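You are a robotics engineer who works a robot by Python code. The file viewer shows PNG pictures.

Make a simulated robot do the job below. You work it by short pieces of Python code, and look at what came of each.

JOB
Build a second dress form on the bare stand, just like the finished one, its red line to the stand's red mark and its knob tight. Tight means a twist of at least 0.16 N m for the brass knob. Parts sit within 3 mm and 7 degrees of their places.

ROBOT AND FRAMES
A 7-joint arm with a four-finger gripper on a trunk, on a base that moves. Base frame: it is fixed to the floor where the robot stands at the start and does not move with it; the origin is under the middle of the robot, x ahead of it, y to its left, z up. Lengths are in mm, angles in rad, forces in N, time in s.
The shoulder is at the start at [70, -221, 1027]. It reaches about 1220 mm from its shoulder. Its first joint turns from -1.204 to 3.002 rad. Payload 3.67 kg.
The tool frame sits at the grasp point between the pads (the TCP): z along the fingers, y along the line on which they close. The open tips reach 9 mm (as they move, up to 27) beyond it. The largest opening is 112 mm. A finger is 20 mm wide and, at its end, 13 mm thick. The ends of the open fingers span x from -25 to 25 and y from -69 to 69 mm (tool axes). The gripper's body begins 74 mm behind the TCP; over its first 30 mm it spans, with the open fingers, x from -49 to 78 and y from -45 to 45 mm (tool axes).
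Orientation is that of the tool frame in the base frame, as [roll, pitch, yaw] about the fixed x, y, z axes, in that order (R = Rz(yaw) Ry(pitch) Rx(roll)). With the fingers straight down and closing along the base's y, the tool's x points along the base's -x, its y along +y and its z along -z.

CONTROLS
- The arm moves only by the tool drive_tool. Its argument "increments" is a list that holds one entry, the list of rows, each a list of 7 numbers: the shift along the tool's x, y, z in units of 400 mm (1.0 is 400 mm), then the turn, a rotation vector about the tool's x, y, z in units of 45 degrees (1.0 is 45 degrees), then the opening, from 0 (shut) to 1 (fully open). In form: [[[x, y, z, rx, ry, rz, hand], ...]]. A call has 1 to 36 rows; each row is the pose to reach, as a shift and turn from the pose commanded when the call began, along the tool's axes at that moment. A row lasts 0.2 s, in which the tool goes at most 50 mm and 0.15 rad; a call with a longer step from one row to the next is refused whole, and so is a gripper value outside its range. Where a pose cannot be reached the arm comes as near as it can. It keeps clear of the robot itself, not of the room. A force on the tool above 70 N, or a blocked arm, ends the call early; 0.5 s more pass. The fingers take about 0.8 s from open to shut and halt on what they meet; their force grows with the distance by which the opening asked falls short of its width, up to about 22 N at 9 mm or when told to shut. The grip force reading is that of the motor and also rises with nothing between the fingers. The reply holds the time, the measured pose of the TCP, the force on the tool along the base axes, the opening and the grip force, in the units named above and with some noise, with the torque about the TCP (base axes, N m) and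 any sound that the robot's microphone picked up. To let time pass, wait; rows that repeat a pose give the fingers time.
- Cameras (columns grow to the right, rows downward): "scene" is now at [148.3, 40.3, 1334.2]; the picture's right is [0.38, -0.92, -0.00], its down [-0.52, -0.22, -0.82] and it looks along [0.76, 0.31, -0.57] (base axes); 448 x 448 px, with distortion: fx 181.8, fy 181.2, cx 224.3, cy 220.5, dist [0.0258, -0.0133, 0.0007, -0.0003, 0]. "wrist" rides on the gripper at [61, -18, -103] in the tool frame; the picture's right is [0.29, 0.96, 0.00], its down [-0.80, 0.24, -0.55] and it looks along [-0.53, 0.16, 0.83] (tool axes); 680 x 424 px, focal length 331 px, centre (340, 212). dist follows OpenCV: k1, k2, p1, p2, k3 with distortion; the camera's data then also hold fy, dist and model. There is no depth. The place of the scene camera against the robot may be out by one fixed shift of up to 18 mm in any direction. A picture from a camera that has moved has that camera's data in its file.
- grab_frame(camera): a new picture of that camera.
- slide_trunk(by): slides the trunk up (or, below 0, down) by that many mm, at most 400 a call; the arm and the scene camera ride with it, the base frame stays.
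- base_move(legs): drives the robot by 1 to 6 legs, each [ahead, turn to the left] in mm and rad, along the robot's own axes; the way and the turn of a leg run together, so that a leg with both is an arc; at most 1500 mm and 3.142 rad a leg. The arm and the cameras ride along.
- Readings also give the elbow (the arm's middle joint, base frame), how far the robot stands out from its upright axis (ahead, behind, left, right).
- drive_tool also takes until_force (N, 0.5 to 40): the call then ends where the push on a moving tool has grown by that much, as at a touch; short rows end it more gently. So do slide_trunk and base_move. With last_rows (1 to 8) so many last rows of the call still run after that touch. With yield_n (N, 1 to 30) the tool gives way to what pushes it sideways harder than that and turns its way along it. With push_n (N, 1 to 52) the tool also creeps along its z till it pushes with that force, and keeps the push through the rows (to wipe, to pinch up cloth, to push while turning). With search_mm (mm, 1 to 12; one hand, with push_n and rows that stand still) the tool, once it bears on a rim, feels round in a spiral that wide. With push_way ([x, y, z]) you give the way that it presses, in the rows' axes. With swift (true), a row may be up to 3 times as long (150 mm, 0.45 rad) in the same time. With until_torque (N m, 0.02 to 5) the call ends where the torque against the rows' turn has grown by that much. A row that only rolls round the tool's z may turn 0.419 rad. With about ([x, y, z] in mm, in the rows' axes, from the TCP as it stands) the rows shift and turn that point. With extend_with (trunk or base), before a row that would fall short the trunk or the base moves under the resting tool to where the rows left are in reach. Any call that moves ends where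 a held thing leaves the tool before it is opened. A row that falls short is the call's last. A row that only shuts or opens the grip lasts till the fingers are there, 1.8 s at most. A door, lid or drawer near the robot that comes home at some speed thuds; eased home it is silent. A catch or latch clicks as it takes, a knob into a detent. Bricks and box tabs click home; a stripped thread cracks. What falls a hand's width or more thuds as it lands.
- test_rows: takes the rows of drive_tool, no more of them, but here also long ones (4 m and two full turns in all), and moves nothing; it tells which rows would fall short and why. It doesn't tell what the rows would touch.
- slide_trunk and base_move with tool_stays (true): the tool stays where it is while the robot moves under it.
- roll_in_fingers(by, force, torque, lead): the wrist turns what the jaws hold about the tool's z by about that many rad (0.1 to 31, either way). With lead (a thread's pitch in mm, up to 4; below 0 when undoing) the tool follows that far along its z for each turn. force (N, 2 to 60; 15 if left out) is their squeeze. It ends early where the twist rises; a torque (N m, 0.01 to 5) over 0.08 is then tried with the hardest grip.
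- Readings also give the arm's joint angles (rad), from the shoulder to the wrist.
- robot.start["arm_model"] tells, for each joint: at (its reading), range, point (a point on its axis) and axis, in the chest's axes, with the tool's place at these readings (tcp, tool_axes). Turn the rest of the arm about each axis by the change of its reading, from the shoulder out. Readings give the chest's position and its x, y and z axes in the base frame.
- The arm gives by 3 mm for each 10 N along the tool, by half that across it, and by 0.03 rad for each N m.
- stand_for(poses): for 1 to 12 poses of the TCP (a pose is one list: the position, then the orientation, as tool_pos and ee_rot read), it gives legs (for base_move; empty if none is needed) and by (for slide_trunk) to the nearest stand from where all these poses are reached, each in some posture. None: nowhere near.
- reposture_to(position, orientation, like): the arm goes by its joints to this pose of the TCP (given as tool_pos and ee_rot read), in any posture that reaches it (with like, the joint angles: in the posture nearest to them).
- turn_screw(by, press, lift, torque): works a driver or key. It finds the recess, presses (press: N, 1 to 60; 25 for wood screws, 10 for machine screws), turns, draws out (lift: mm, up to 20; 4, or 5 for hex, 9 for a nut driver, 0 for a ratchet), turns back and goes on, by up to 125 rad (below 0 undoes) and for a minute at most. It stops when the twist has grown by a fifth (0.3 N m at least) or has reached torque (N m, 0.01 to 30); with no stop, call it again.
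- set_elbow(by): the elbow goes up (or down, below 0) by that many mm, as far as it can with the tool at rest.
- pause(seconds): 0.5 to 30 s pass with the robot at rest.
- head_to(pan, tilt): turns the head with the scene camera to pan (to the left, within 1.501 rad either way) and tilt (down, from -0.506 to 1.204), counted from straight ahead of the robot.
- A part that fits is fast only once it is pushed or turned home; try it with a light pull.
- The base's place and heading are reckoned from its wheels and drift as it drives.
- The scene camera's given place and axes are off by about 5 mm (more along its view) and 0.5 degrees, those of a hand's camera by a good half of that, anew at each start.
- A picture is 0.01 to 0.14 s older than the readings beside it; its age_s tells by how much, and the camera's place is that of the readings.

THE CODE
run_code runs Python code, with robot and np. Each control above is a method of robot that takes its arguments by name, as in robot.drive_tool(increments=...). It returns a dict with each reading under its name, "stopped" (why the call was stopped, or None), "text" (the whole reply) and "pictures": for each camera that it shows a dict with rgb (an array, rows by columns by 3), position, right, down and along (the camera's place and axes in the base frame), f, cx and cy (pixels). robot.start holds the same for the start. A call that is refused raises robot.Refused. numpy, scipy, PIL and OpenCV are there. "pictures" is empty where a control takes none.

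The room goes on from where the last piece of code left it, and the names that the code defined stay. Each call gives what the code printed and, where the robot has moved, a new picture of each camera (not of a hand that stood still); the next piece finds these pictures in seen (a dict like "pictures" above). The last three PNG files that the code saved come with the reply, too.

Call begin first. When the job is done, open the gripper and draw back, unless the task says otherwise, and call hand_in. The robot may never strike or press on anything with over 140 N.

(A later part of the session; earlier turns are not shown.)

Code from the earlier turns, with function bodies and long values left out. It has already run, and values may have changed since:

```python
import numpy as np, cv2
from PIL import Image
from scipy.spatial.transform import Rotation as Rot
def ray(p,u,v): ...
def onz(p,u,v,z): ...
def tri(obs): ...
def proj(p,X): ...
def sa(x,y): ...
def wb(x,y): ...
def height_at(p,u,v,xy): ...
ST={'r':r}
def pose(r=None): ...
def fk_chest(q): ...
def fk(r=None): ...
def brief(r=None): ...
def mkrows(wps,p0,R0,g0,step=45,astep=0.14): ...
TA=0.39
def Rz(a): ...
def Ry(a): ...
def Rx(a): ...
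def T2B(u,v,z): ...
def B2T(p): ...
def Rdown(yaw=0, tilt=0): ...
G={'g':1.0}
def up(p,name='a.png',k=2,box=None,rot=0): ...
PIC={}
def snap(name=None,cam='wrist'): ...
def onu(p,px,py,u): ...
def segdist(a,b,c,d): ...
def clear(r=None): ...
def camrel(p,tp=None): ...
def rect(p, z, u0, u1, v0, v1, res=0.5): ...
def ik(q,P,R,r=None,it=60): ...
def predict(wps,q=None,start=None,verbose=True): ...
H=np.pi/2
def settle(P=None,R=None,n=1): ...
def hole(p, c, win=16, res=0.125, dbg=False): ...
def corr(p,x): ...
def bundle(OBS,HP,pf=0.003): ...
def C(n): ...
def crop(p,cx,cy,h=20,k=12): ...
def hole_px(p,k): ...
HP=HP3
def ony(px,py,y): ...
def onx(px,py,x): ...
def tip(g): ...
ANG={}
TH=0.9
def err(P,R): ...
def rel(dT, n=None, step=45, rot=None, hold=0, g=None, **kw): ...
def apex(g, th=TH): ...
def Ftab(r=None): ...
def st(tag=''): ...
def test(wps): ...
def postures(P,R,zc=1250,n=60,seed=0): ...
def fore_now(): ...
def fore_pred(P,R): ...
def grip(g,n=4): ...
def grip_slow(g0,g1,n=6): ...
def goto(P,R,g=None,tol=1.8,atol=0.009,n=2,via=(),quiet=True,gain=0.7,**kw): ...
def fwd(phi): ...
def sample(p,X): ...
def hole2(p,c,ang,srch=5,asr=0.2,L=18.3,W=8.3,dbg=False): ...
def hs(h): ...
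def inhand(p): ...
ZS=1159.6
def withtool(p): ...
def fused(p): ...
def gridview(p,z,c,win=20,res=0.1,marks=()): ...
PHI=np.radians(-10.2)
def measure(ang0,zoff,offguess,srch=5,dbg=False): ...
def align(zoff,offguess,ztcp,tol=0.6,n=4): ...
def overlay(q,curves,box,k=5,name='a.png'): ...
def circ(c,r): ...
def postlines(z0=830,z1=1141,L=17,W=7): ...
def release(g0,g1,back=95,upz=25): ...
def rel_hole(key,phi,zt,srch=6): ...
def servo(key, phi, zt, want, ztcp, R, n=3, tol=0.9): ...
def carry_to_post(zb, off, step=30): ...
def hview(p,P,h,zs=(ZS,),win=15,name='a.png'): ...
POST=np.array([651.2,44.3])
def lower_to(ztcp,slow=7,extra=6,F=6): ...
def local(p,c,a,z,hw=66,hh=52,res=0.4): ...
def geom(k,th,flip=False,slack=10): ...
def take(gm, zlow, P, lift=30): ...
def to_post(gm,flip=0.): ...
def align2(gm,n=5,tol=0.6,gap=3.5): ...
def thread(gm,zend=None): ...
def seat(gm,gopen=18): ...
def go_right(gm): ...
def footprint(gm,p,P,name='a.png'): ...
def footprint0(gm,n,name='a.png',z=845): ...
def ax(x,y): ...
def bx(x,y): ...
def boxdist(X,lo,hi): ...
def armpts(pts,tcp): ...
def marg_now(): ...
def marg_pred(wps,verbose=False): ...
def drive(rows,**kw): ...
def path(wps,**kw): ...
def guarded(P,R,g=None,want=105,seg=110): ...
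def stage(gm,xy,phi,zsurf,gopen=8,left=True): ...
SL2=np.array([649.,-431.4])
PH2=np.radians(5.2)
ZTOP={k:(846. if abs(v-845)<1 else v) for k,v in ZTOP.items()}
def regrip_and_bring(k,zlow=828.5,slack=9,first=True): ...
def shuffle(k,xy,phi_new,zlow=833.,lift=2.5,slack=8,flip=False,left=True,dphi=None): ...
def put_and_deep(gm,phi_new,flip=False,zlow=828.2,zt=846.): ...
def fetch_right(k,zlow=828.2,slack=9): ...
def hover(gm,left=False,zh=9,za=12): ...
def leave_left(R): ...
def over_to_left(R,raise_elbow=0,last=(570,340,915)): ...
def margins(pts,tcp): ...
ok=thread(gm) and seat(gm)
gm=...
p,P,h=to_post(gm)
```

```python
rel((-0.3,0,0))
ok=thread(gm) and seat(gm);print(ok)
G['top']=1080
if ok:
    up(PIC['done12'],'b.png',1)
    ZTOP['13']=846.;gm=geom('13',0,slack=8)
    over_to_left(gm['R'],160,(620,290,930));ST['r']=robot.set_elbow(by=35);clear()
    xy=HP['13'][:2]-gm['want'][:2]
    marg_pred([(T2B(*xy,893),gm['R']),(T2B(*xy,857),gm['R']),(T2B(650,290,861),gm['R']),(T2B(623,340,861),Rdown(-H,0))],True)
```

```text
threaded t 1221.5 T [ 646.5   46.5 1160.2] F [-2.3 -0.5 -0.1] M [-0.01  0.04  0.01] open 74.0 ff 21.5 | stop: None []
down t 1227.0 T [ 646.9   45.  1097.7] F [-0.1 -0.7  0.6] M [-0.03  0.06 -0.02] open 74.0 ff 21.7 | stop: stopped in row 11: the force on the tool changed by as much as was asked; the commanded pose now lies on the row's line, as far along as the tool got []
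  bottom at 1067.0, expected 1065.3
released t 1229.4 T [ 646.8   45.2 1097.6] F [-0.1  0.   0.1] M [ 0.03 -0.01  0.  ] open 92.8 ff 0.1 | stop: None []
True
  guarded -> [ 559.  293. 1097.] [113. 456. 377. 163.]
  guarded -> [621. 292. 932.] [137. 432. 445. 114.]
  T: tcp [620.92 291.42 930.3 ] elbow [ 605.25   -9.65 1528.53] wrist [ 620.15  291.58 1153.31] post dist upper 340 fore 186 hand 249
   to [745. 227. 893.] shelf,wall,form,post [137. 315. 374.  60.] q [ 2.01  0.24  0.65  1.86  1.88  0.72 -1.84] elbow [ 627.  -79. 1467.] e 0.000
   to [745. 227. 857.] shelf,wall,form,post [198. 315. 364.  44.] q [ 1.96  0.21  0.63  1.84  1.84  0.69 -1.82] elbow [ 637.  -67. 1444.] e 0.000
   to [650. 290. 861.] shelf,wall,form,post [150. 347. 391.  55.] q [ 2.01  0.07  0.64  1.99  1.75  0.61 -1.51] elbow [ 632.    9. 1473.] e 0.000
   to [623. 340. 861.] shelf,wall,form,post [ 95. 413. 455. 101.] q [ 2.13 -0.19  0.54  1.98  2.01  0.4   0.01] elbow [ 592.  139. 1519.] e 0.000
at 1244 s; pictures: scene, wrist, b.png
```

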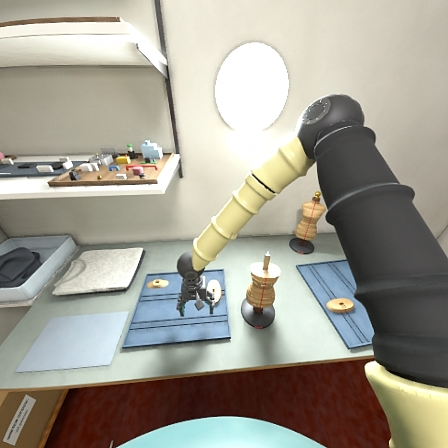

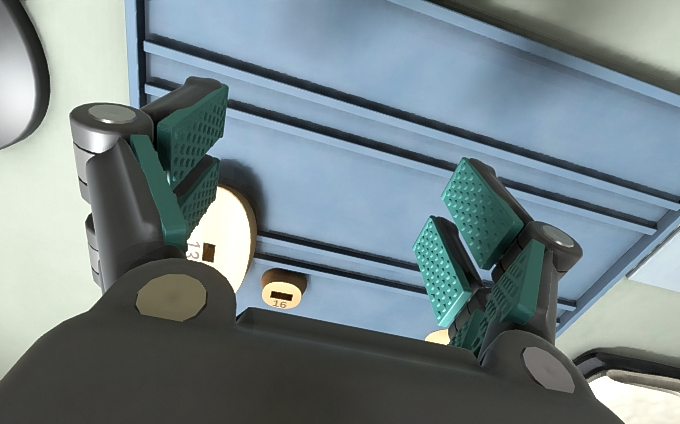

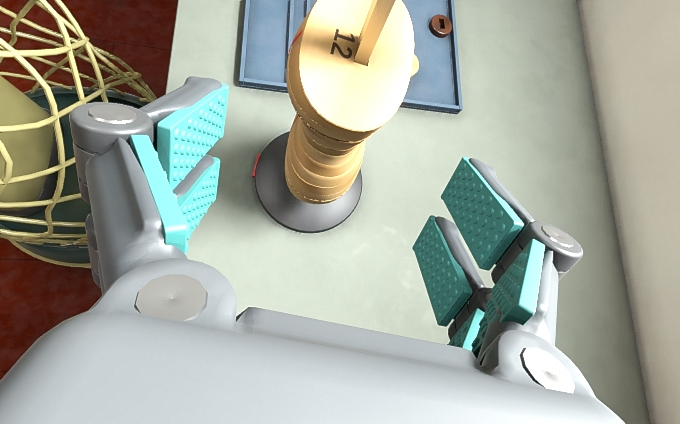

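```python
ST['r']=robot.set_elbow(by=55);clear()
marg_pred([(T2B(*xy,893),gm['R']),(T2B(*xy,857),gm['R'])],True)
gm['want']=gm['want']+np.array([3.,1.2,0])
p,P,h=hover(gm,left=True);footprint0(gm,'l3','a.png',836)
```

```text
T: tcp [620.72 291.72 930.7 ] elbow [ 568.66   73.32 1579.57] wrist [ 621.01  291.59 1153.69] post dist upper 381 fore 217 hand 249
   to [745. 227. 893.] shelf,wall,form,post [120. 315. 420.  81.] q [ 2.09  0.11  0.52  1.86  2.08  0.57 -1.95] elbow [ 616.  -18. 1508.] e 0.000
   to [745. 227. 857.] shelf,wall,form,post [176. 315. 411.  68.] q [ 2.04  0.08  0.49  1.84  2.05  0.53 -1.92] elbow [ 627.   -4. 1484.] e 0.000
  guarded -> [742. 227. 889.] [164. 318. 420.  79.]
  servo e [1.5 1.4 9.6] [-2.  1.  7.] c [744.71 228.57 846.  ] ang 90.8 L 18.44 W 8.59 sc 0.93
  servo e [ 0.2 -0.5 -0.2] [ 1.  1. -1.] c [743.66 229.13 846.  ] ang 90.8 L 18.49 W 8.65 sc 1.01
  margins [169. 318. 417.  75.]
at 1249 s; pictures: scene, wrist, a.png
```

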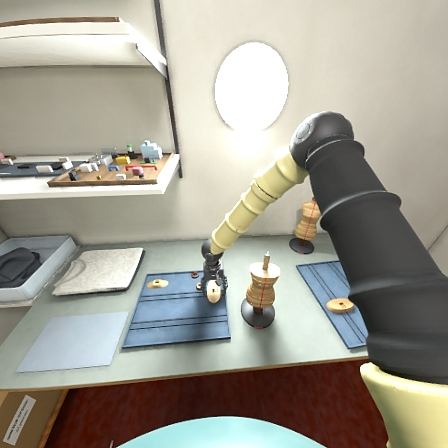

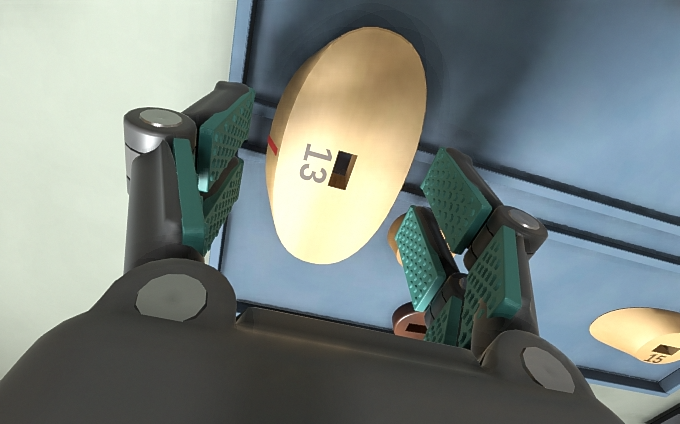

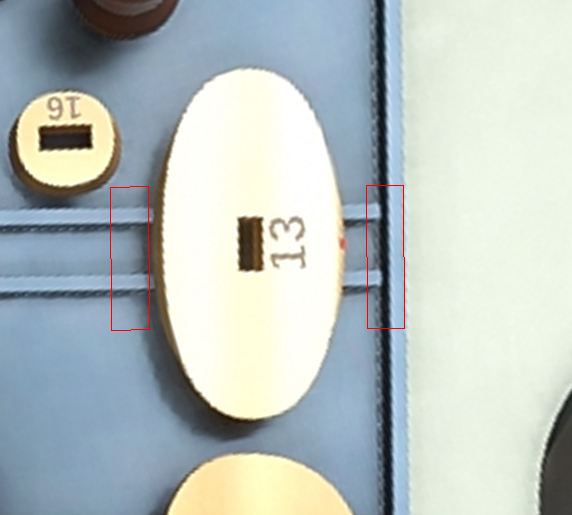

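```python
z=834.-gm['dz'];d=P[2]-z
rel((0,0,-d),n=int(np.ceil(d/1.3)),until_force=2.5);st('at depth')
if ST['r']['stopped']:
    assert B2T(pose()[0])[2]-z<3.5
    rel((0,0,1.0))
grip_slow(gm['g'],gm['w']-9,6);st('shut');z0=B2T(pose()[0])[2]
rel((0,0,4),n=3);p,P,h=measure(gm['phi'],846-z0,gm['want']);st();print(hs(h),marg_now().round());up(p,'a.png',1)
rel(np.r_[np.array([650,290])-P[:2],0],n=14);st()
p,P,h=measure(gm['phi'],846-z0,gm['want']);print(hs(h),marg_now().round())
```

```text
at depth t 1253.3 T [742.1 225.  859.6] F [-0.6  0.6  0. ] M [-0.04 -0.02  0.  ] open 76.0 ff 0.1 | stop: stopped in row 16: the force on the tool changed by as much as was asked; the commanded pose now lies on the row's line, as far along as the tool got []
shut t 1255.8 T [741.7 224.1 859.9] F [0.  0.3 1.1] M [-0.07 -0.02  0.  ] open 65.8 ff 13.5 | stop: None []
 t 1257.2 T [742.5 224.3 863. ] F [ 0.4 -0.   0.9] M [-0.04  0.02  0.01] open 64.5 ff 10.9 | stop: None []
c [  0.6    0.17 -13.9 ] ang 90.4 L 18.24 W 8.61 sc 1.12 [175. 318. 413.  69.]
 t 1260.4 T [648.2 290.  865. ] F [2.9 1.4 5. ] M [-0.14 -0.01  0.1 ] open 63.6 ff 9.2 | stop: None []
c [  1.19  -0.57 -13.9 ] ang 90.1 L 16.26 W 8.31 sc 0.92 [116. 411. 520. 138.]
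at 1261 s; pictures: scene, wrist, a.png
```

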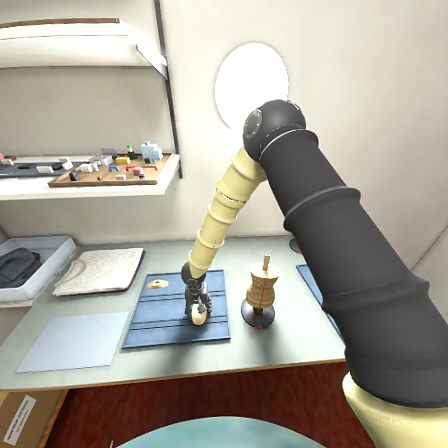

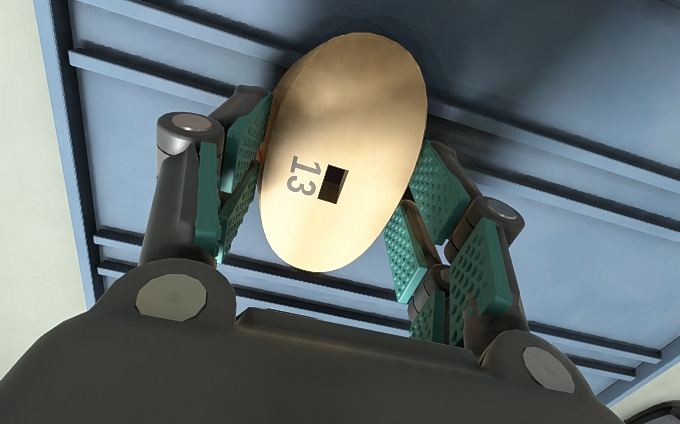

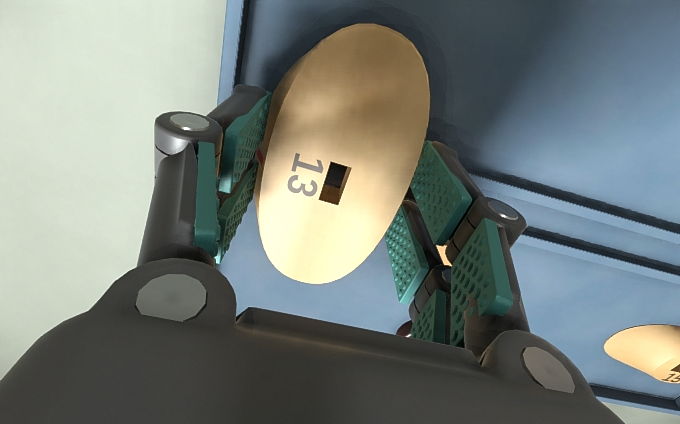

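```python
rel((1.0,0.5,0.5));grip_slow(62,90,5);st()
rel((0,0,50),n=4);settle();p=snap('s13a');f=fused(p)
Image.fromarray(np.hstack([rect(f,831,560,800,160,400,0.4),rect(C('p3'),831,560,800,160,400,0.4)])).save('a.png')
```

```text
t 1264.8 T [648.7 289.5 865.3] F [ 0.1  0.1 -0. ] M [ 0.01 -0.    0.  ] open 89.7 ff 0.1 | stop: None []
at 1267 s; pictures: scene, wrist, a.png
```

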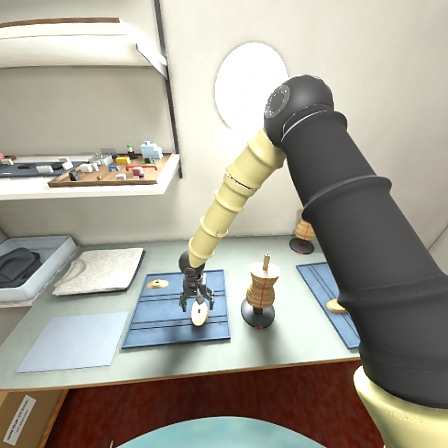

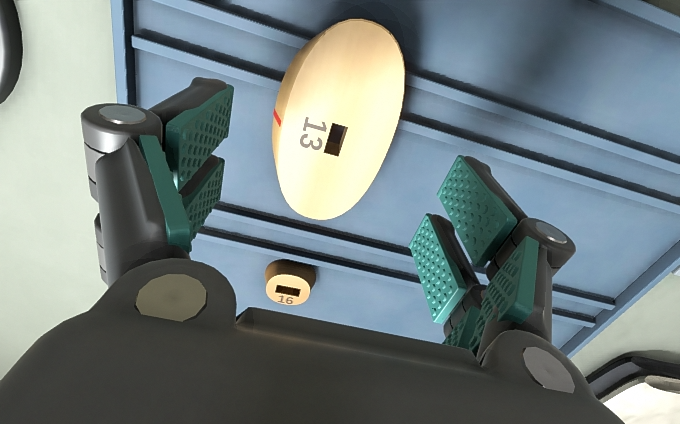

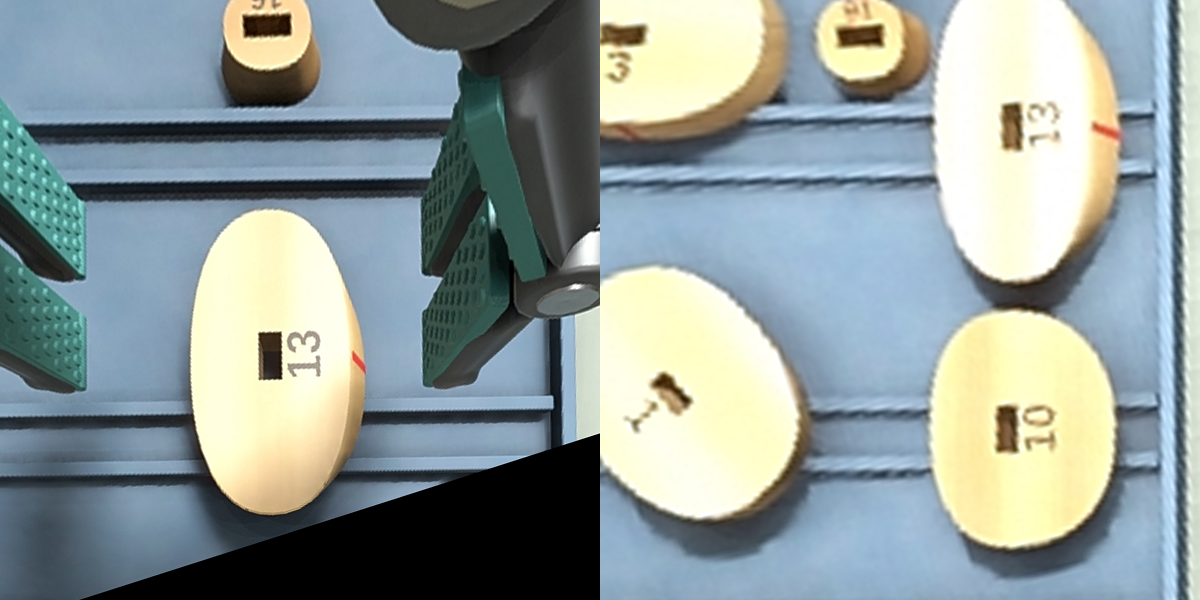

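```python
HP['13']=np.array([652,291,844.5]);ZTOP['13']=844.5;ANG['13']=H
gm=geom('13',0,slack=9);p,P,h=hover(gm,left=True)
z=833.8-gm['dz'];d=P[2]-z
rel((0,0,-d),n=int(np.ceil(d/1.3)),until_force=2.5);st('at depth')
if ST['r']['stopped']:
    assert B2T(pose()[0])[2]-z<3.5
    rel((0,0,1.2))
grip_slow(gm['g'],63,6);st('shut')
P=B2T(pose()[0]);rel((626.5-P[0],0,0.5),n=10,until_force=6);st('slid')
p,P,h=measure(H,846-B2T(pose()[0])[2],gm['want']);print(hs(h),P+h['c'])
```

```text
guarded -> [652. 287. 890.] [118. 408. 517. 137.]
  servo e [-0.7 -0.2 13.2] [ 3. -4. -1.] c [652.47 290.88 844.5 ] ang 90.5 L 17.44 W 8.60 sc 1.05
  servo e [-0.2  0.1  0.6] [ 4. -4. -3.] c [652.87 290.76 844.5 ] ang 90.3 L 17.43 W 8.67 sc 1.11
  margins [119. 409. 517. 135.]
at depth t 1273.2 T [654.3 286.6 858. ] F [ 0.1 -0.5  0.2] M [-0.   -0.01  0.02] open 77.9 ff 0.1 | stop: None []
shut t 1275.6 T [653.1 285.6 858.1] F [0.1 0.  1.3] M [-0.13  0.06  0.05] open 66.6 ff 9.4 | stop: None []
slid t 1276.8 T [651.4 286.9 859.1] F [-0.  -1.1  4.4] M [-0.1   0.01 -0.01] open 66.3 ff 7.9 | stop: stopped in row 3: the force on the tool changed by as much as was asked; the commanded pose now lies on the row's line, as far along as the tool got []
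c [ -0.23   1.65 -13.1 ] ang 90.0 L 17.46 W 8.57 sc 1.05 [650.85 288.42 845.18]
at 1277 s; pictures: scene, wrist
```

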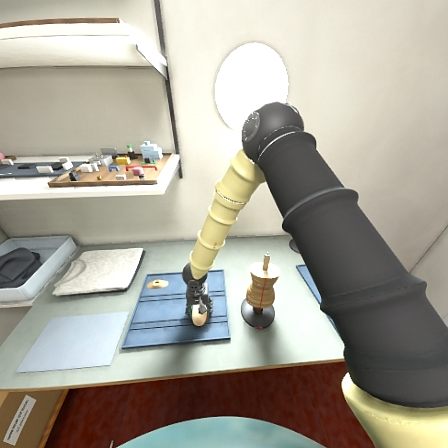

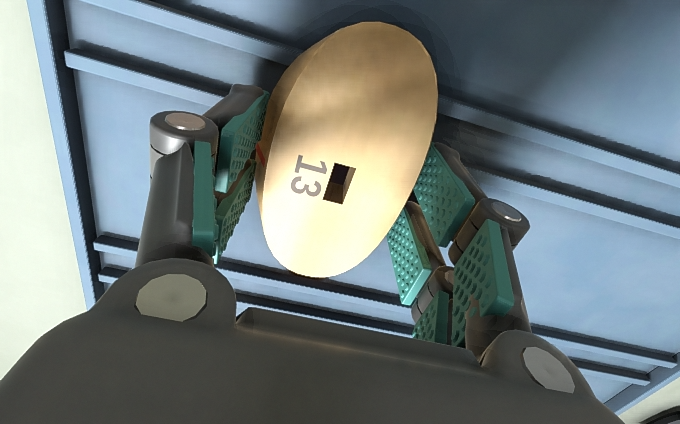

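```python
grip_slow(64,77,4);rel((0,0,3))
p,P,h=rel_hole('13',H,844.5);print(hs(h),P)
HP['13']=h['c'].copy()
want=gm['want']+np.array([-17.5,0,0]);want[0]=h['c'][0]-669.
p,P,h=servo('13',H,844.5,want,861,gm['R'])
z=828.3-gm['dz'];d=P[2]-z
rel((0,0,-d),n=int(np.ceil(d/0.8)),until_force=2.0);st('at depth');print('wanted z',z)
```

```text
c [650.98 289.1  844.5 ] ang 89.5 L 17.16 W 8.58 sc 0.99 [651.7  287.49 859.28]
  servo e [-17.3   1.   -1.7] [ 5. -3.  0.] c [650.94 289.08 844.5 ] ang 89.5 L 17.16 W 8.59 sc 0.98
  servo e [-1.3 -0.9 -0.1] [-5. -4.  0.] c [651.37 287.82 844.5 ] ang 89.6 L 17.66 W 8.71 sc 1.10
  servo e [-0.5  0.2  0.7] [ 1.  1. -1.] c [651.69 288.14 844.5 ] ang 89.7 L 17.69 W 8.70 sc 1.06
at depth t 1286.2 T [668.2 286.  851. ] F [ 0.4 -0.2 -0.6] M [ 0.01 -0.    0.01] open 76.6 ff 0.1 | stop: None []
wanted z 851.8398874659229
at 1286 s; pictures: scene, wrist
```

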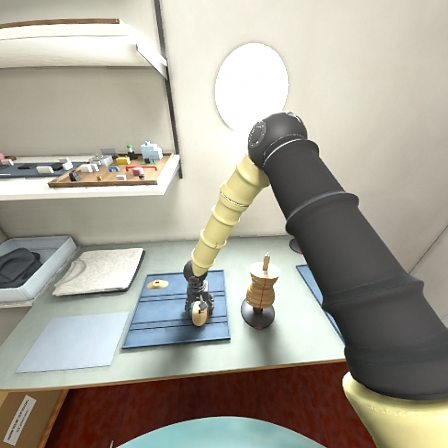

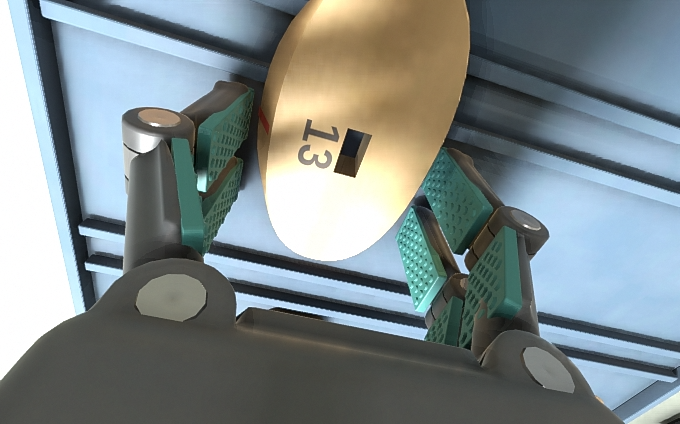

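```python
rel((0,0,0.8))
p,P,h=rel_hole('13',H,844.5);gm['zoff']=844.5-P[2];gm['Rpick']=fused(p)['tool'][1];gm['want']=want
grip_slow(77,52,6);st('shut')
rel((0,0,14),n=6);p,P,h=measure(H,gm['zoff'],want);st();print(hs(h))
rel((-20,30,0),step=20);ST['r']=robot.pause(seconds=2);p,P,h=measure(H,gm['zoff'],want);st();print(hs(h));gm['h']=h
```

```text
shut t 1289.0 T [668.7 285.9 850.6] F [-0.4  0.1  0.6] M [-0.04 -0.   -0.02] open 68.4 ff 21.4 | stop: None []
 t 1291.0 T [669.6 284.2 866.2] F [ 0.   0.4 -0.6] M [ 0.01 -0.01  0.01] open 68.4 ff 21.3 | stop: None []
c [-17.38   2.13  -6.54] ang 89.2 L 17.41 W 8.64 sc 1.07
 t 1294.5 T [648.6 317.1 867. ] F [ 0.2  0.  -0. ] M [-0.01 -0.01  0.04] open 68.4 ff 21.3 | stop: None []
c [-17.39   2.12  -6.54] ang 89.1 L 17.44 W 8.64 sc 0.79
at 1295 s; pictures: scene, wrist
```

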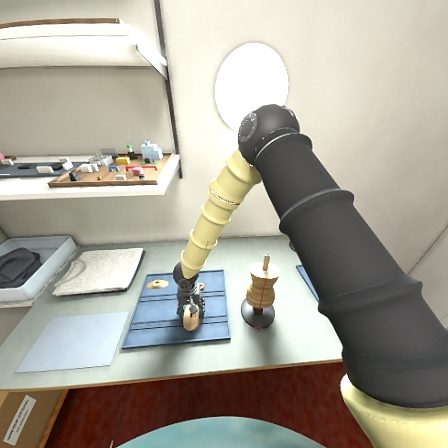

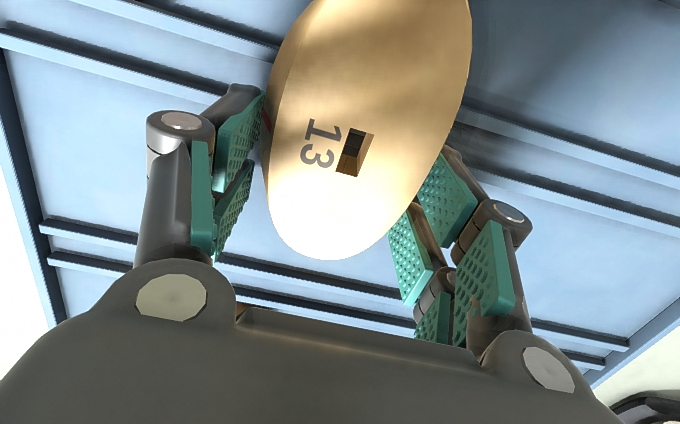

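```python
Q=Rot.from_rotvec([0,-0.1,0]).as_matrix()
gm['Rpick']=Rz(TA)@Q@Rz(-TA)@gm['Rpick'];gm['h']['c']=Q@gm['h']['c'];gm['zoff']=gm['h']['c'][2];print(gm['h']['c'])
rel((0,0,40),rot=(0,-0.1,0),n=4)
stage(gm,SL2,PH2,831)
gm=geom('13',TH,slack=9)
goto(T2B(*(HP['13'][:2]-gm['want'][:2]),945),gm['R'],g=gm['g'],n=0)
p,P,h=hover(gm)
```

```text
[-16.65   2.12  -8.24]
  guarded -> [570. 317. 910.] [138. 498. 605. 195.]
  guarded -> [ 559.  289. 1101.] [124. 508. 617. 221.]
  guarded -> [ 530.  232. 1279.] [154. 538. 610. 297.]
set down t 1318.2 T [ 648.8 -448.8  857.8] F [ 0.2  0.3 -0.5] M [-0.03  0.02 -0.01] open 68.4 ff 21.7 | stop: stopped in row 10: the force on the tool changed by as much as was asked; the commanded pose now lies on the row's line, as far along as the tool got []
  expected z 854.2
open t 1320.0 T [ 647.5 -449.8  857.1] F [0.  0.1 0.1] M [-0.02 -0.02  0.01] open 75.8 ff 0.0 | stop: None []
  servo e [ 0.1 -3.4 23.4] [2. 2. 1.] c [ 649.01 -429.13  846.  ] ang 6.5 L 18.45 W 8.58 sc 1.05
  servo e [ 0.4 -0.6  2.5] [2. 2. 1.] c [ 648.48 -430.15  846.  ] ang 6.6 L 18.56 W 8.67 sc 1.09
  servo e [-0.1  0.4 -0.1] [-5. -0.  3.] c [ 648.41 -429.29  846.  ] ang 7.0 L 18.40 W 8.59 sc 1.03
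  margins [620. 404. 261. 439.]
at 1330 s; pictures: scene, wrist
```

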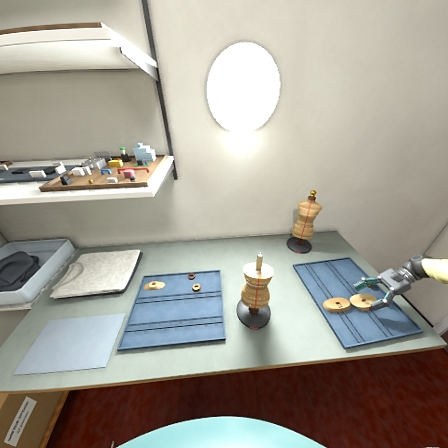

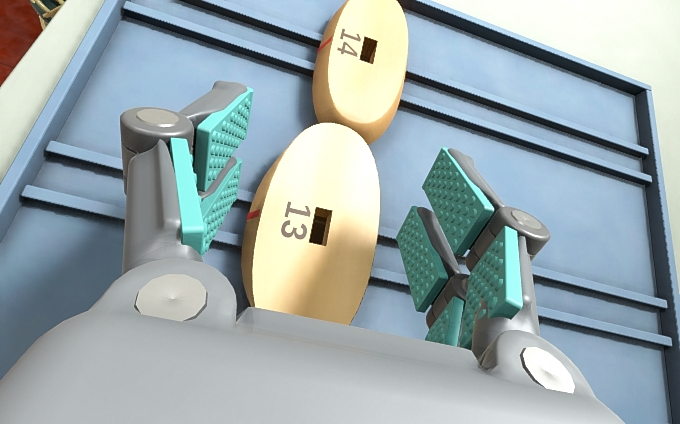

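```python
rel((0,0,0),rot=(0,0,0.024),hold=1);gm['phi']=np.radians(6.6)
p,P,h=take(gm,828.2,P)
p,P,h=to_post(gm);hview(p,P,h)
```

```text
at depth t 1335.0 T [ 644.6 -431.4  861.7] F [-0.7 -0.6 -0.2] M [-0.01  0.02 -0.03] open 77.2 ff 0.0 | stop: None []
  hole-tcp [  2.8   2.1 -15.6] want [2.4 2.1 0. ]
shut t 1338.4 T [ 645.7 -431.9  861.8] F [ 1.  -1.   1.5] M [ 0.   -0.18 -0.08] open 68.3 ff 21.6 | stop: None []
lifted t 1340.6 T [ 645.4 -430.9  891.9] F [ 0.1 -0.1 -0.7] M [-0.03  0.    0.  ] open 68.3 ff 21.3 | stop: None []
  in hand c [  2.15   2.69 -15.77] ang 6.5 L 18.43 W 8.62 sc 0.90
t 1344.4 pos [707.0, -38.6, 1087.5] rot [-3.141, -0.888, 1.972] F [0.0, -0.2, 0.0] M [0.05, -0.02, 0.03] open 52.2 ff 0.1 
  q [2.421, 1.688, 0.705, 1.785, 2.354, 1.45, -1.471] elbow [340.9, -413.0, 1233.6] chest [-14.3, 228.3, 1281.4] stopped stopped in row 9: the held thing left the tool; the commanded pose is now the measured one
   ["joints allow a turn about the tool's z of: [4.538, -1.571]", 'heard: thud', 'stops so far: 2, the hardest at 111 N', 'stopped in row 9: the held thing left the tool; the commanded pose is now the measured one']
Traceback (most recent call last):
  File "code65", line 10, in to_post
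    path([(T2B(P[0],min(P[1]+20,-125),1010),R),(T2B(630,-130,ZS+gm['zb']+28),gm['Rp'])],step=30)
    ~~~~^^^^^^^^^^^^^^^^^^^^^^^^^^^^^^^^^^^^^^^^^^^^^^^^^^^^^^^^^^^^^^^^^^^^^^^^^^^^^^^^^^^^^^^^
  File "code72", line 39, in path
    return _path(wps,**kw)
  File "code6", line 21, in path
    return drive(rows,**kw)
  File "code72", line 31, in drive
    brief();raise RuntimeError(r['stopped'])
            ^^^^^^^^^^^^^^^^^^^^^^^^^^^^^^^^
RuntimeError: stopped in row 9: the held thing left the tool; the commanded pose is now the measured one
at 1344 s; pictures: scene, wrist
```

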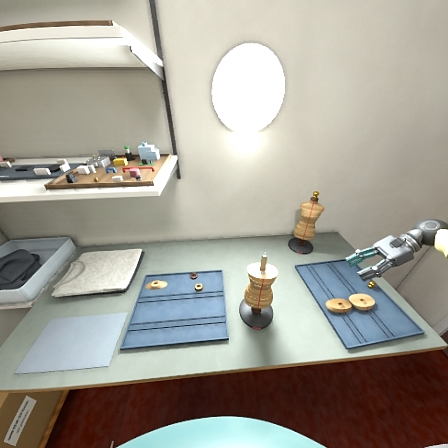

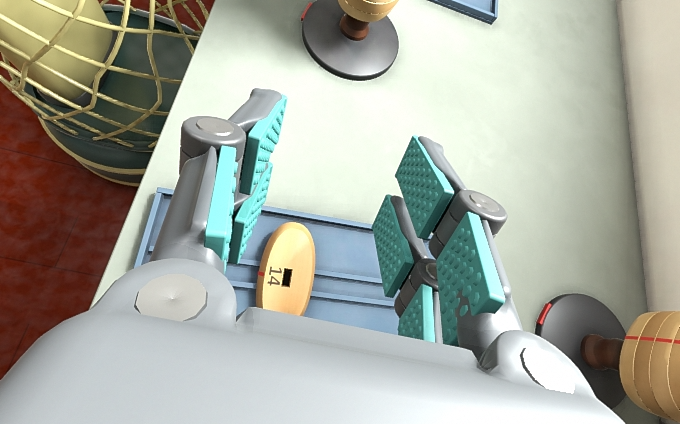

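```python
Rv=Rdown(-H+PH2,0.35)
goto(T2B(648,-420,950),Rv,g=100,n=0);settle();p=snap('s13b');f=fused(p)
Image.fromarray(rect(f,846,540,800,-560,-240,0.33)).save('a.png')
for k,c in [('13',(648,-425,846)),('14',(644,-314,846))]:
    print(k,hs(hole2(f,np.array(c,float),PH2,srch=18,asr=0.4)))
```

```text
goto [ 648. -420.  950.] err [ 2.7 -0.3  1.6] [ 5. -6. -2.]
13 c [ 653.45 -417.45  846.  ] ang 7.7 L 18.37 W 8.71 sc 0.89
code41:25: RuntimeWarning: invalid value encountered in scalar divide
  i=gr.argmax();m=(gr>0.6*gr[i])&(abs(offs-offs[i])<0.7);return half+np.sum(offs[m]*(gr[m]-0.6*gr[i]))/np.sum(gr[m]-0.6*gr[i])
14 c [nan nan nan] ang nan L nan W nan sc 0.55
at 1347 s; pictures: scene, wrist, a.png
```

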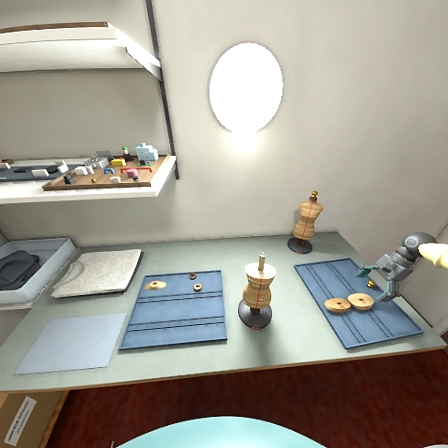

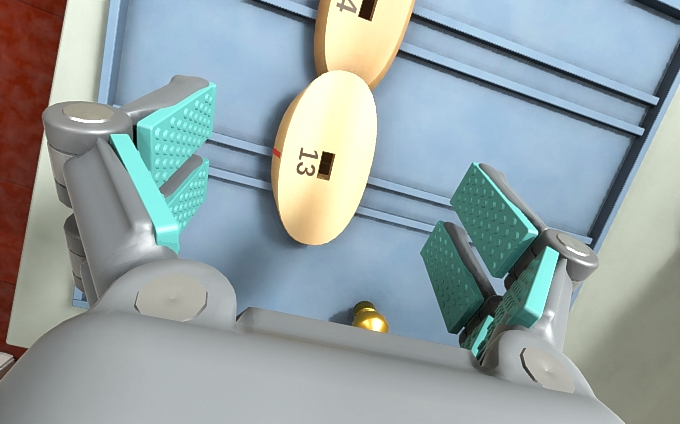

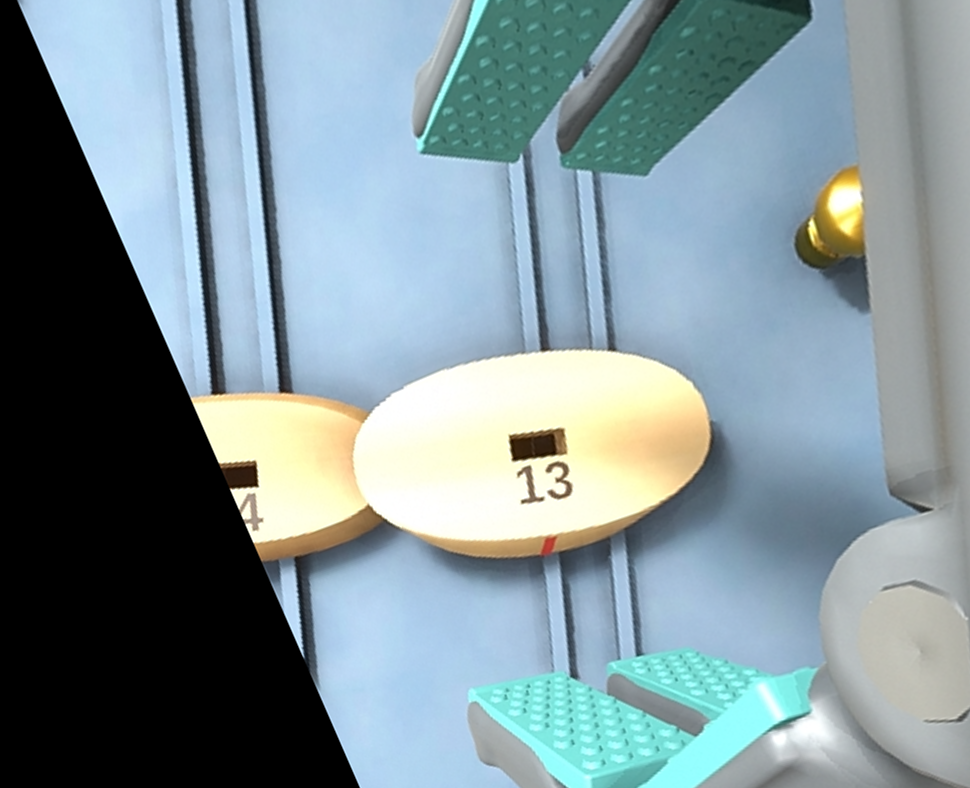

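```python
HP['13']=np.array([653.4,-417.5,848.]);ZTOP['13']=848.;ANG['13']=np.radians(7.5)
gm=geom('13',0,slack=10);goto(T2B(*(HP['13'][:2]-gm['want'][:2]),930),gm['R'],g=gm['g'],n=0)
p,P,h=hover(gm,zh=12)
z=832.5-gm['dz'];d=P[2]-z
rel((0,0,-d),n=int(np.ceil(d/1.0)),until_force=2.0);st('at depth');print(z)
```

```text
goto [ 650.8 -417.8  930. ] err [-0.5 -7.1 -7.7] [4. 2. 2.]
  goto [ 650.8 -417.8  908.5] err [-1.4  0.1 -2.9] [ 5.  2. -6.]
  servo e [-1.  -0.6 21.2] [ 6.  1. -6.] c [ 653.82 -418.18  848.  ] ang 7.5 L 17.74 W 8.77 sc 0.85
  servo e [0.9 2.1 2.7] [-4. -6.  2.] c [ 652.87 -418.03  848.  ] ang 7.4 L 17.64 W 8.79 sc 0.81
  servo e [-0.  -1.6 -0.8] [-2.  2.  3.] c [ 652.44 -418.53  848.  ] ang 7.3 L 17.75 W 8.84 sc 0.84
  servo e [-0.2  0.7  0.6] [-2.  2.  3.] c [ 652.54 -418.1   848.  ] ang 7.4 L 17.70 W 8.80 sc 0.79
  margins [609. 409. 237. 367.]
at depth t 1362.6 T [ 650.8 -418.4  855.6] F [-1.6 -0.3 -0.4] M [ 0.02 -0.03 -0.03] open 77.7 ff 0.0 | stop: None []
856.0398874659229
at 1363 s; pictures: scene, wrist
```

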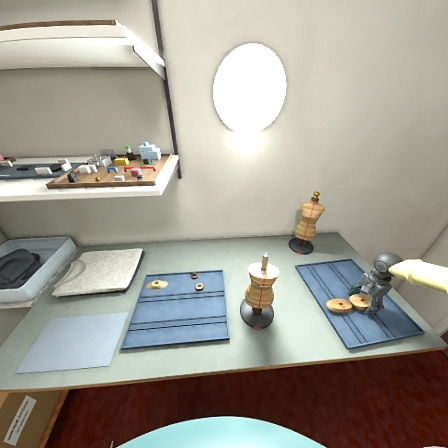

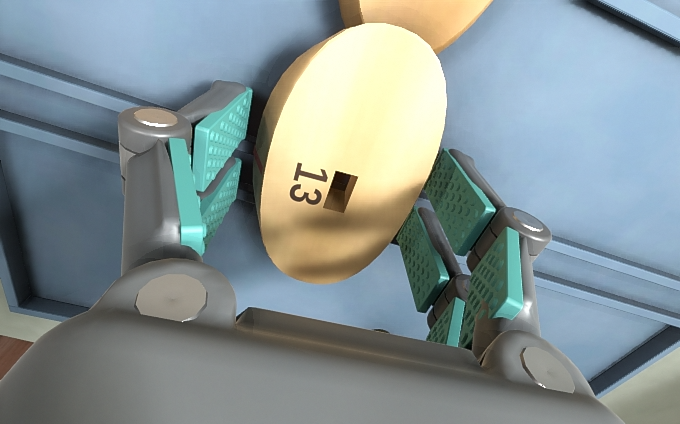

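```python
rel((0,0,0.6));grip_slow(77,60,6);st('shut');z0=B2T(pose()[0])[2]
p,P,h=measure(gm['phi'],848-z0,gm['want']);print(hs(h))
rel((0,0,6),n=5);p,P,h=measure(gm['phi'],848-z0,gm['want']);st();print(hs(h))
```

```text
shut t 1364.9 T [ 650.6 -417.6  856.3] F [-0.1  0.2  1. ] M [-0.07  0.09 -0.05] open 68.4 ff 19.3 | stop: None []
c [ 2.47 -0.29 -8.3 ] ang 6.8 L 17.32 W 8.79 sc 0.76
 t 1367.8 T [ 651.1 -417.6  863.3] F [ 0.1 -0.3 -0.5] M [-0.01  0.   -0.03] open 68.4 ff 18.7 | stop: None []
c [ 2.47 -0.29 -8.3 ] ang 6.7 L 17.31 W 8.78 sc 0.74
at 1368 s; pictures: scene, wrist
```

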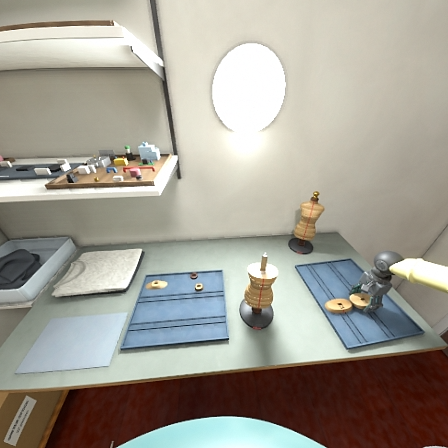

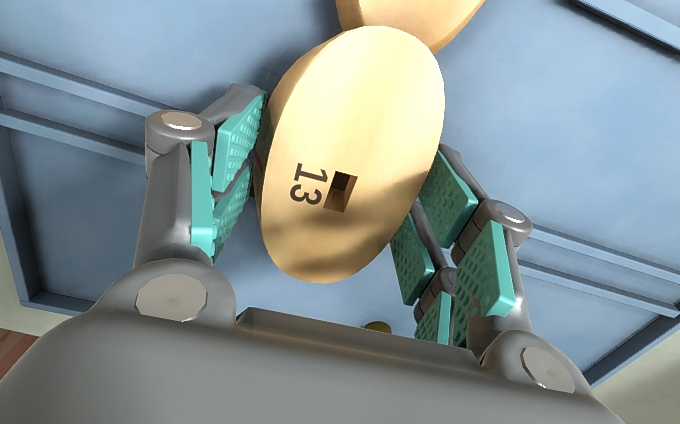

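```python
rel((0,-13,2),n=5)
rel(np.r_[[100,9],0],rot=(-0.11,0,0),n=14);st()
P=B2T(pose()[0]);dphi=np.radians(-84.8-6.7)
rel(np.r_[np.array([760,-422.2])-P[:2],0],rot=(0,0,dphi),n=18,hold=1);st()
P=B2T(pose()[0]);rel(np.r_[np.array([760,-422.2])-P[:2],0],n=2,hold=1)
p,P,h=measure(np.radians(-84.8),848-z0,(0,-2.5));print(hs(h),P)
rel((0,0,-12),n=15,until_force=2.0);st('set')
grip_slow(66,80,5);rel((0,0,15),n=3);st()
```

```text
t 1373.1 T [ 750.6 -423.   862.8] F [ 0.9 -0.2 -0.8] M [ 0.    0.   -0.01] open 68.4 ff 19.1 | stop: None []
 t 1377.7 T [ 760.  -421.8  864.7] F [-0.1  0.7 -1. ] M [ 0.01  0.06 -0.01] open 68.4 ff 18.5 | stop: None []
c [-1.39 -2.53 -8.3 ] ang -83.5 L 18.58 W 8.79 sc 0.95 [ 760.   -422.02  864.64]
set t 1382.6 T [ 761.1 -421.3  853.8] F [ 0.4 -0.3 -0.4] M [-0.   -0.01  0.01] open 68.4 ff 19.1 | stop: stopped in row 15: the force on the tool changed by as much as was asked; the commanded pose now lies on the row's line, as far along as the tool got []
 t 1385.2 T [ 759.4 -421.6  868.9] F [-0.  -0.3  0.3] M [-0.03 -0.03  0.01] open 80.1 ff 0.1 | stop: None []
at 1385 s; pictures: scene, wrist
```

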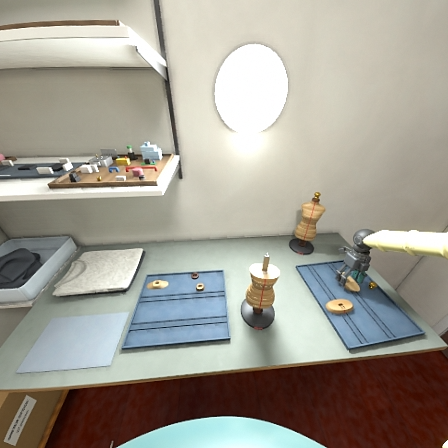

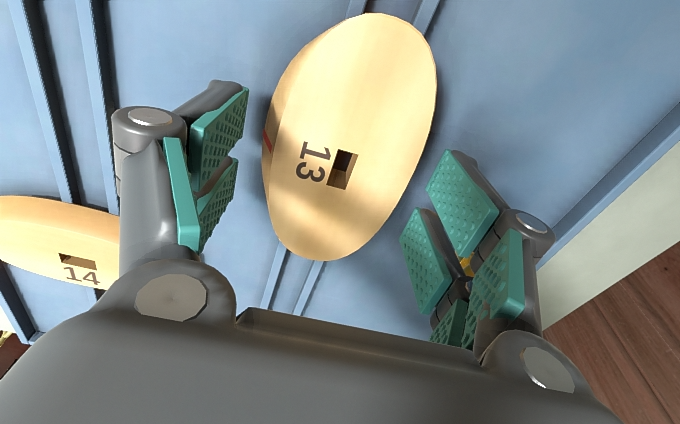

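```python
HP['13']=np.array([758.5,-424.5,846.]);ZTOP['13']=846.;ANG['13']=np.radians(-83.5)
RVP=Rdown(-H+PHI,0)
rel((0,0,60),g=100)
path([(T2B(640,-300,1100),Rdown(-2.2,0)),(T2B(640,-130,1260),RVP)],step=40)
goto(T2B(*POST,1215),RVP);ims=[]
for i,z in enumerate([1200,1185,1172]):
    goto(T2B(*POST,z),RVP,step=10,n=1);settle();p=snap('pv%d'%i);f=fused(p);st()
    ims.append(gridview(f,ZS,POST,win=15,res=0.075))
Image.fromarray(np.hstack(ims)).save('a.png');print(marg_now().round())
```

```text
t 1395.3 T [ 650.4   44.9 1199.2] F [-0.  -0.   0.1] M [-0.01 -0.02 -0.01] open 100.1 ff 0.1 | stop: None []
 t 1396.5 T [ 651.2   43.7 1184.6] F [-0.1  0.2 -0.1] M [-0.   -0.03  0.  ] open 100.1 ff 0.0 | stop: None []
 t 1397.8 T [ 651.9   44.4 1172.5] F [-0.2 -0.2 -0.1] M [0.02 0.01 0.02] open 100.1 ff 0.0 | stop: None []
[236. 409. 373. 107.]
at 1398 s; pictures: scene, wrist, a.png
```

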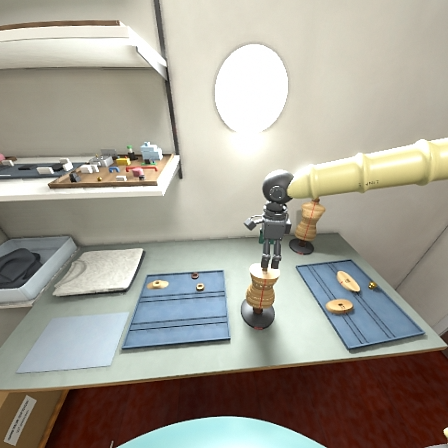

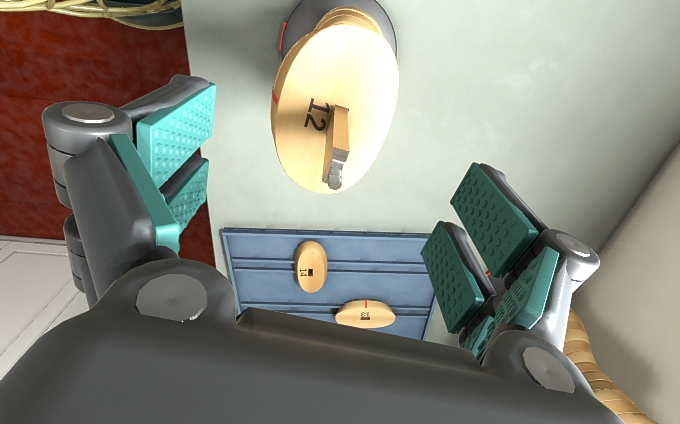

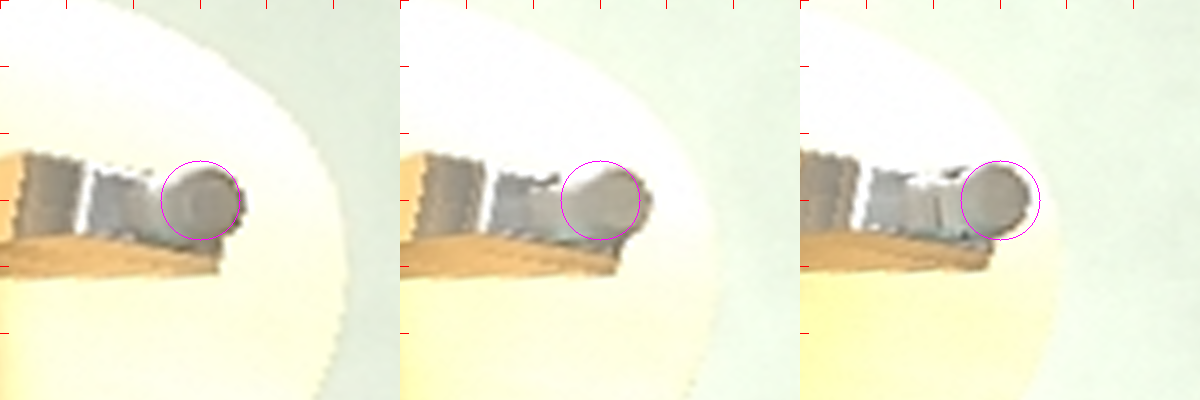

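```python
POSTV=np.array([651.2,43.5])
def back_right(gm):
    xy=HP[gm['k']][:2]-gm['want'][:2];P=B2T(pose()[0])
    path([(T2B(P[0],P[1],max(P[2],1230)),pose()[1]),(T2B(635,-140,1240),pose()[1])],step=40)
    path([(T2B(min(xy[0],700),min(xy[1],-300),1020),gm['R']),(T2B(*xy,930),gm['R'],gm['g']/112)],step=40)
gm=geom('13',0,slack=10);back_right(gm);p,P,h=hover(gm)
p,P,h=take(gm,827.3,P,lift=16)
def shake(gm):
    rel((-25,10,4),step=25);rel((25,-10,0),step=25);rel((0,0,12));rel((0,0,-12));ST['r']=robot.pause(seconds=3)
    p,P,h=measure(gm['phi'],gm['zoff'],gm['want']);st();print('  after test',hs(h))
shake(gm)
```

```text
servo e [-2.5 -1.5 25.4] [1. 1. 2.] c [ 759.87 -424.4   846.  ] ang -83.6 L 18.57 W 8.67 sc 0.90
  servo e [ 0.7  0.7 -1.5] [-3. -1. -1.] c [ 760.14 -424.42  846.  ] ang -83.5 L 18.52 W 8.67 sc 0.93
  servo e [-0.1  0.2 -1.3] [-1. -2. -3.] c [ 760.69 -424.46  846.  ] ang -83.5 L 18.46 W 8.65 sc 0.91
  margins [606. 300. 136. 384.]
at depth t 1413.7 T [ 759.1 -421.7  851.7] F [-0.4  0.3 -0.5] M [-0.02 -0.03  0.06] open 77.9 ff 0.0 | stop: None []
  hole-tcp [ 0.9 -2.9 -5.9] want [ 0.3 -2.6  0. ]
shut t 1416.4 T [ 758.8 -421.4  851.5] F [0.1 0.1 0.2] M [ 0.   -0.02  0.  ] open 68.4 ff 21.7 | stop: None []
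lifted t 1418.0 T [ 759.  -421.5  867.7] F [-0.3 -0.2 -0.5] M [0.01 0.02 0.  ] open 68.4 ff 21.5 | stop: None []
  in hand c [ 0.94 -2.17 -5.86] ang -83.6 L 18.47 W 8.64 sc 0.84
 t 1424.9 T [ 759.7 -420.3  872.5] F [ 0.1  0.  -0.4] M [ 0.02 -0.01 -0.01] open 54.5 ff 5.3 | stop: None []
  after test c [-6.45 -3.63 -5.86] ang -85.2 L 19.21 W 6.73 sc 0.01
at 1425 s; pictures: scene, wrist
```

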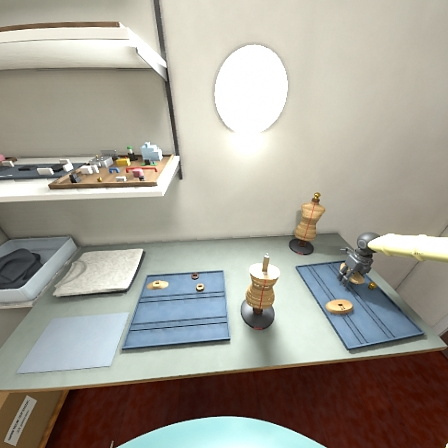

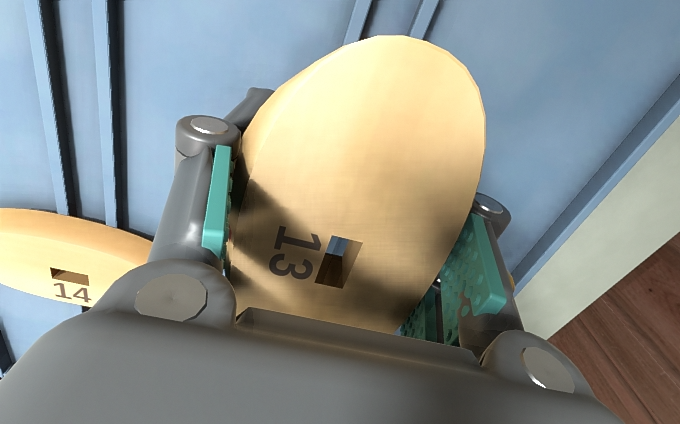

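```python
settle();p=snap('cage');f=fused(p);q=inhand(f);st()
for z in (30,34,38,42):
    c=B2T(onz(q,338,262,z));h=hole2(q,c,np.radians(-84),srch=4);print(z,hs(h))
up(p,'a.png',8,(280,205,400,315))
ST['r']=robot.head_to(pan=-0.75,tilt=0.65);ps=snap(None,'scene');up(ps,'b.png',8,(170,150,300,280))
```

```text
t 1425.4 T [ 759.7 -420.3  872.5] F [ 0.3  0.1 -0.4] M [ 0.01 -0.01 -0.01] open 54.5 ff 6.4 | stop: None []
30 c [-2.72 -2.66 30.  ] ang -83.5 L 19.57 W 9.29 sc 0.52
34 c [ 0.63 -1.22 34.  ] ang -83.5 L 18.51 W 8.79 sc 0.61
38 c [ 3.98  0.22 38.  ] ang -83.5 L 17.46 W 8.29 sc 0.56
42 c [ 7.33  1.66 42.  ] ang -83.5 L 16.41 W 7.79 sc 0.44
at 1427 s; pictures: scene, wrist, a.png, b.png
```

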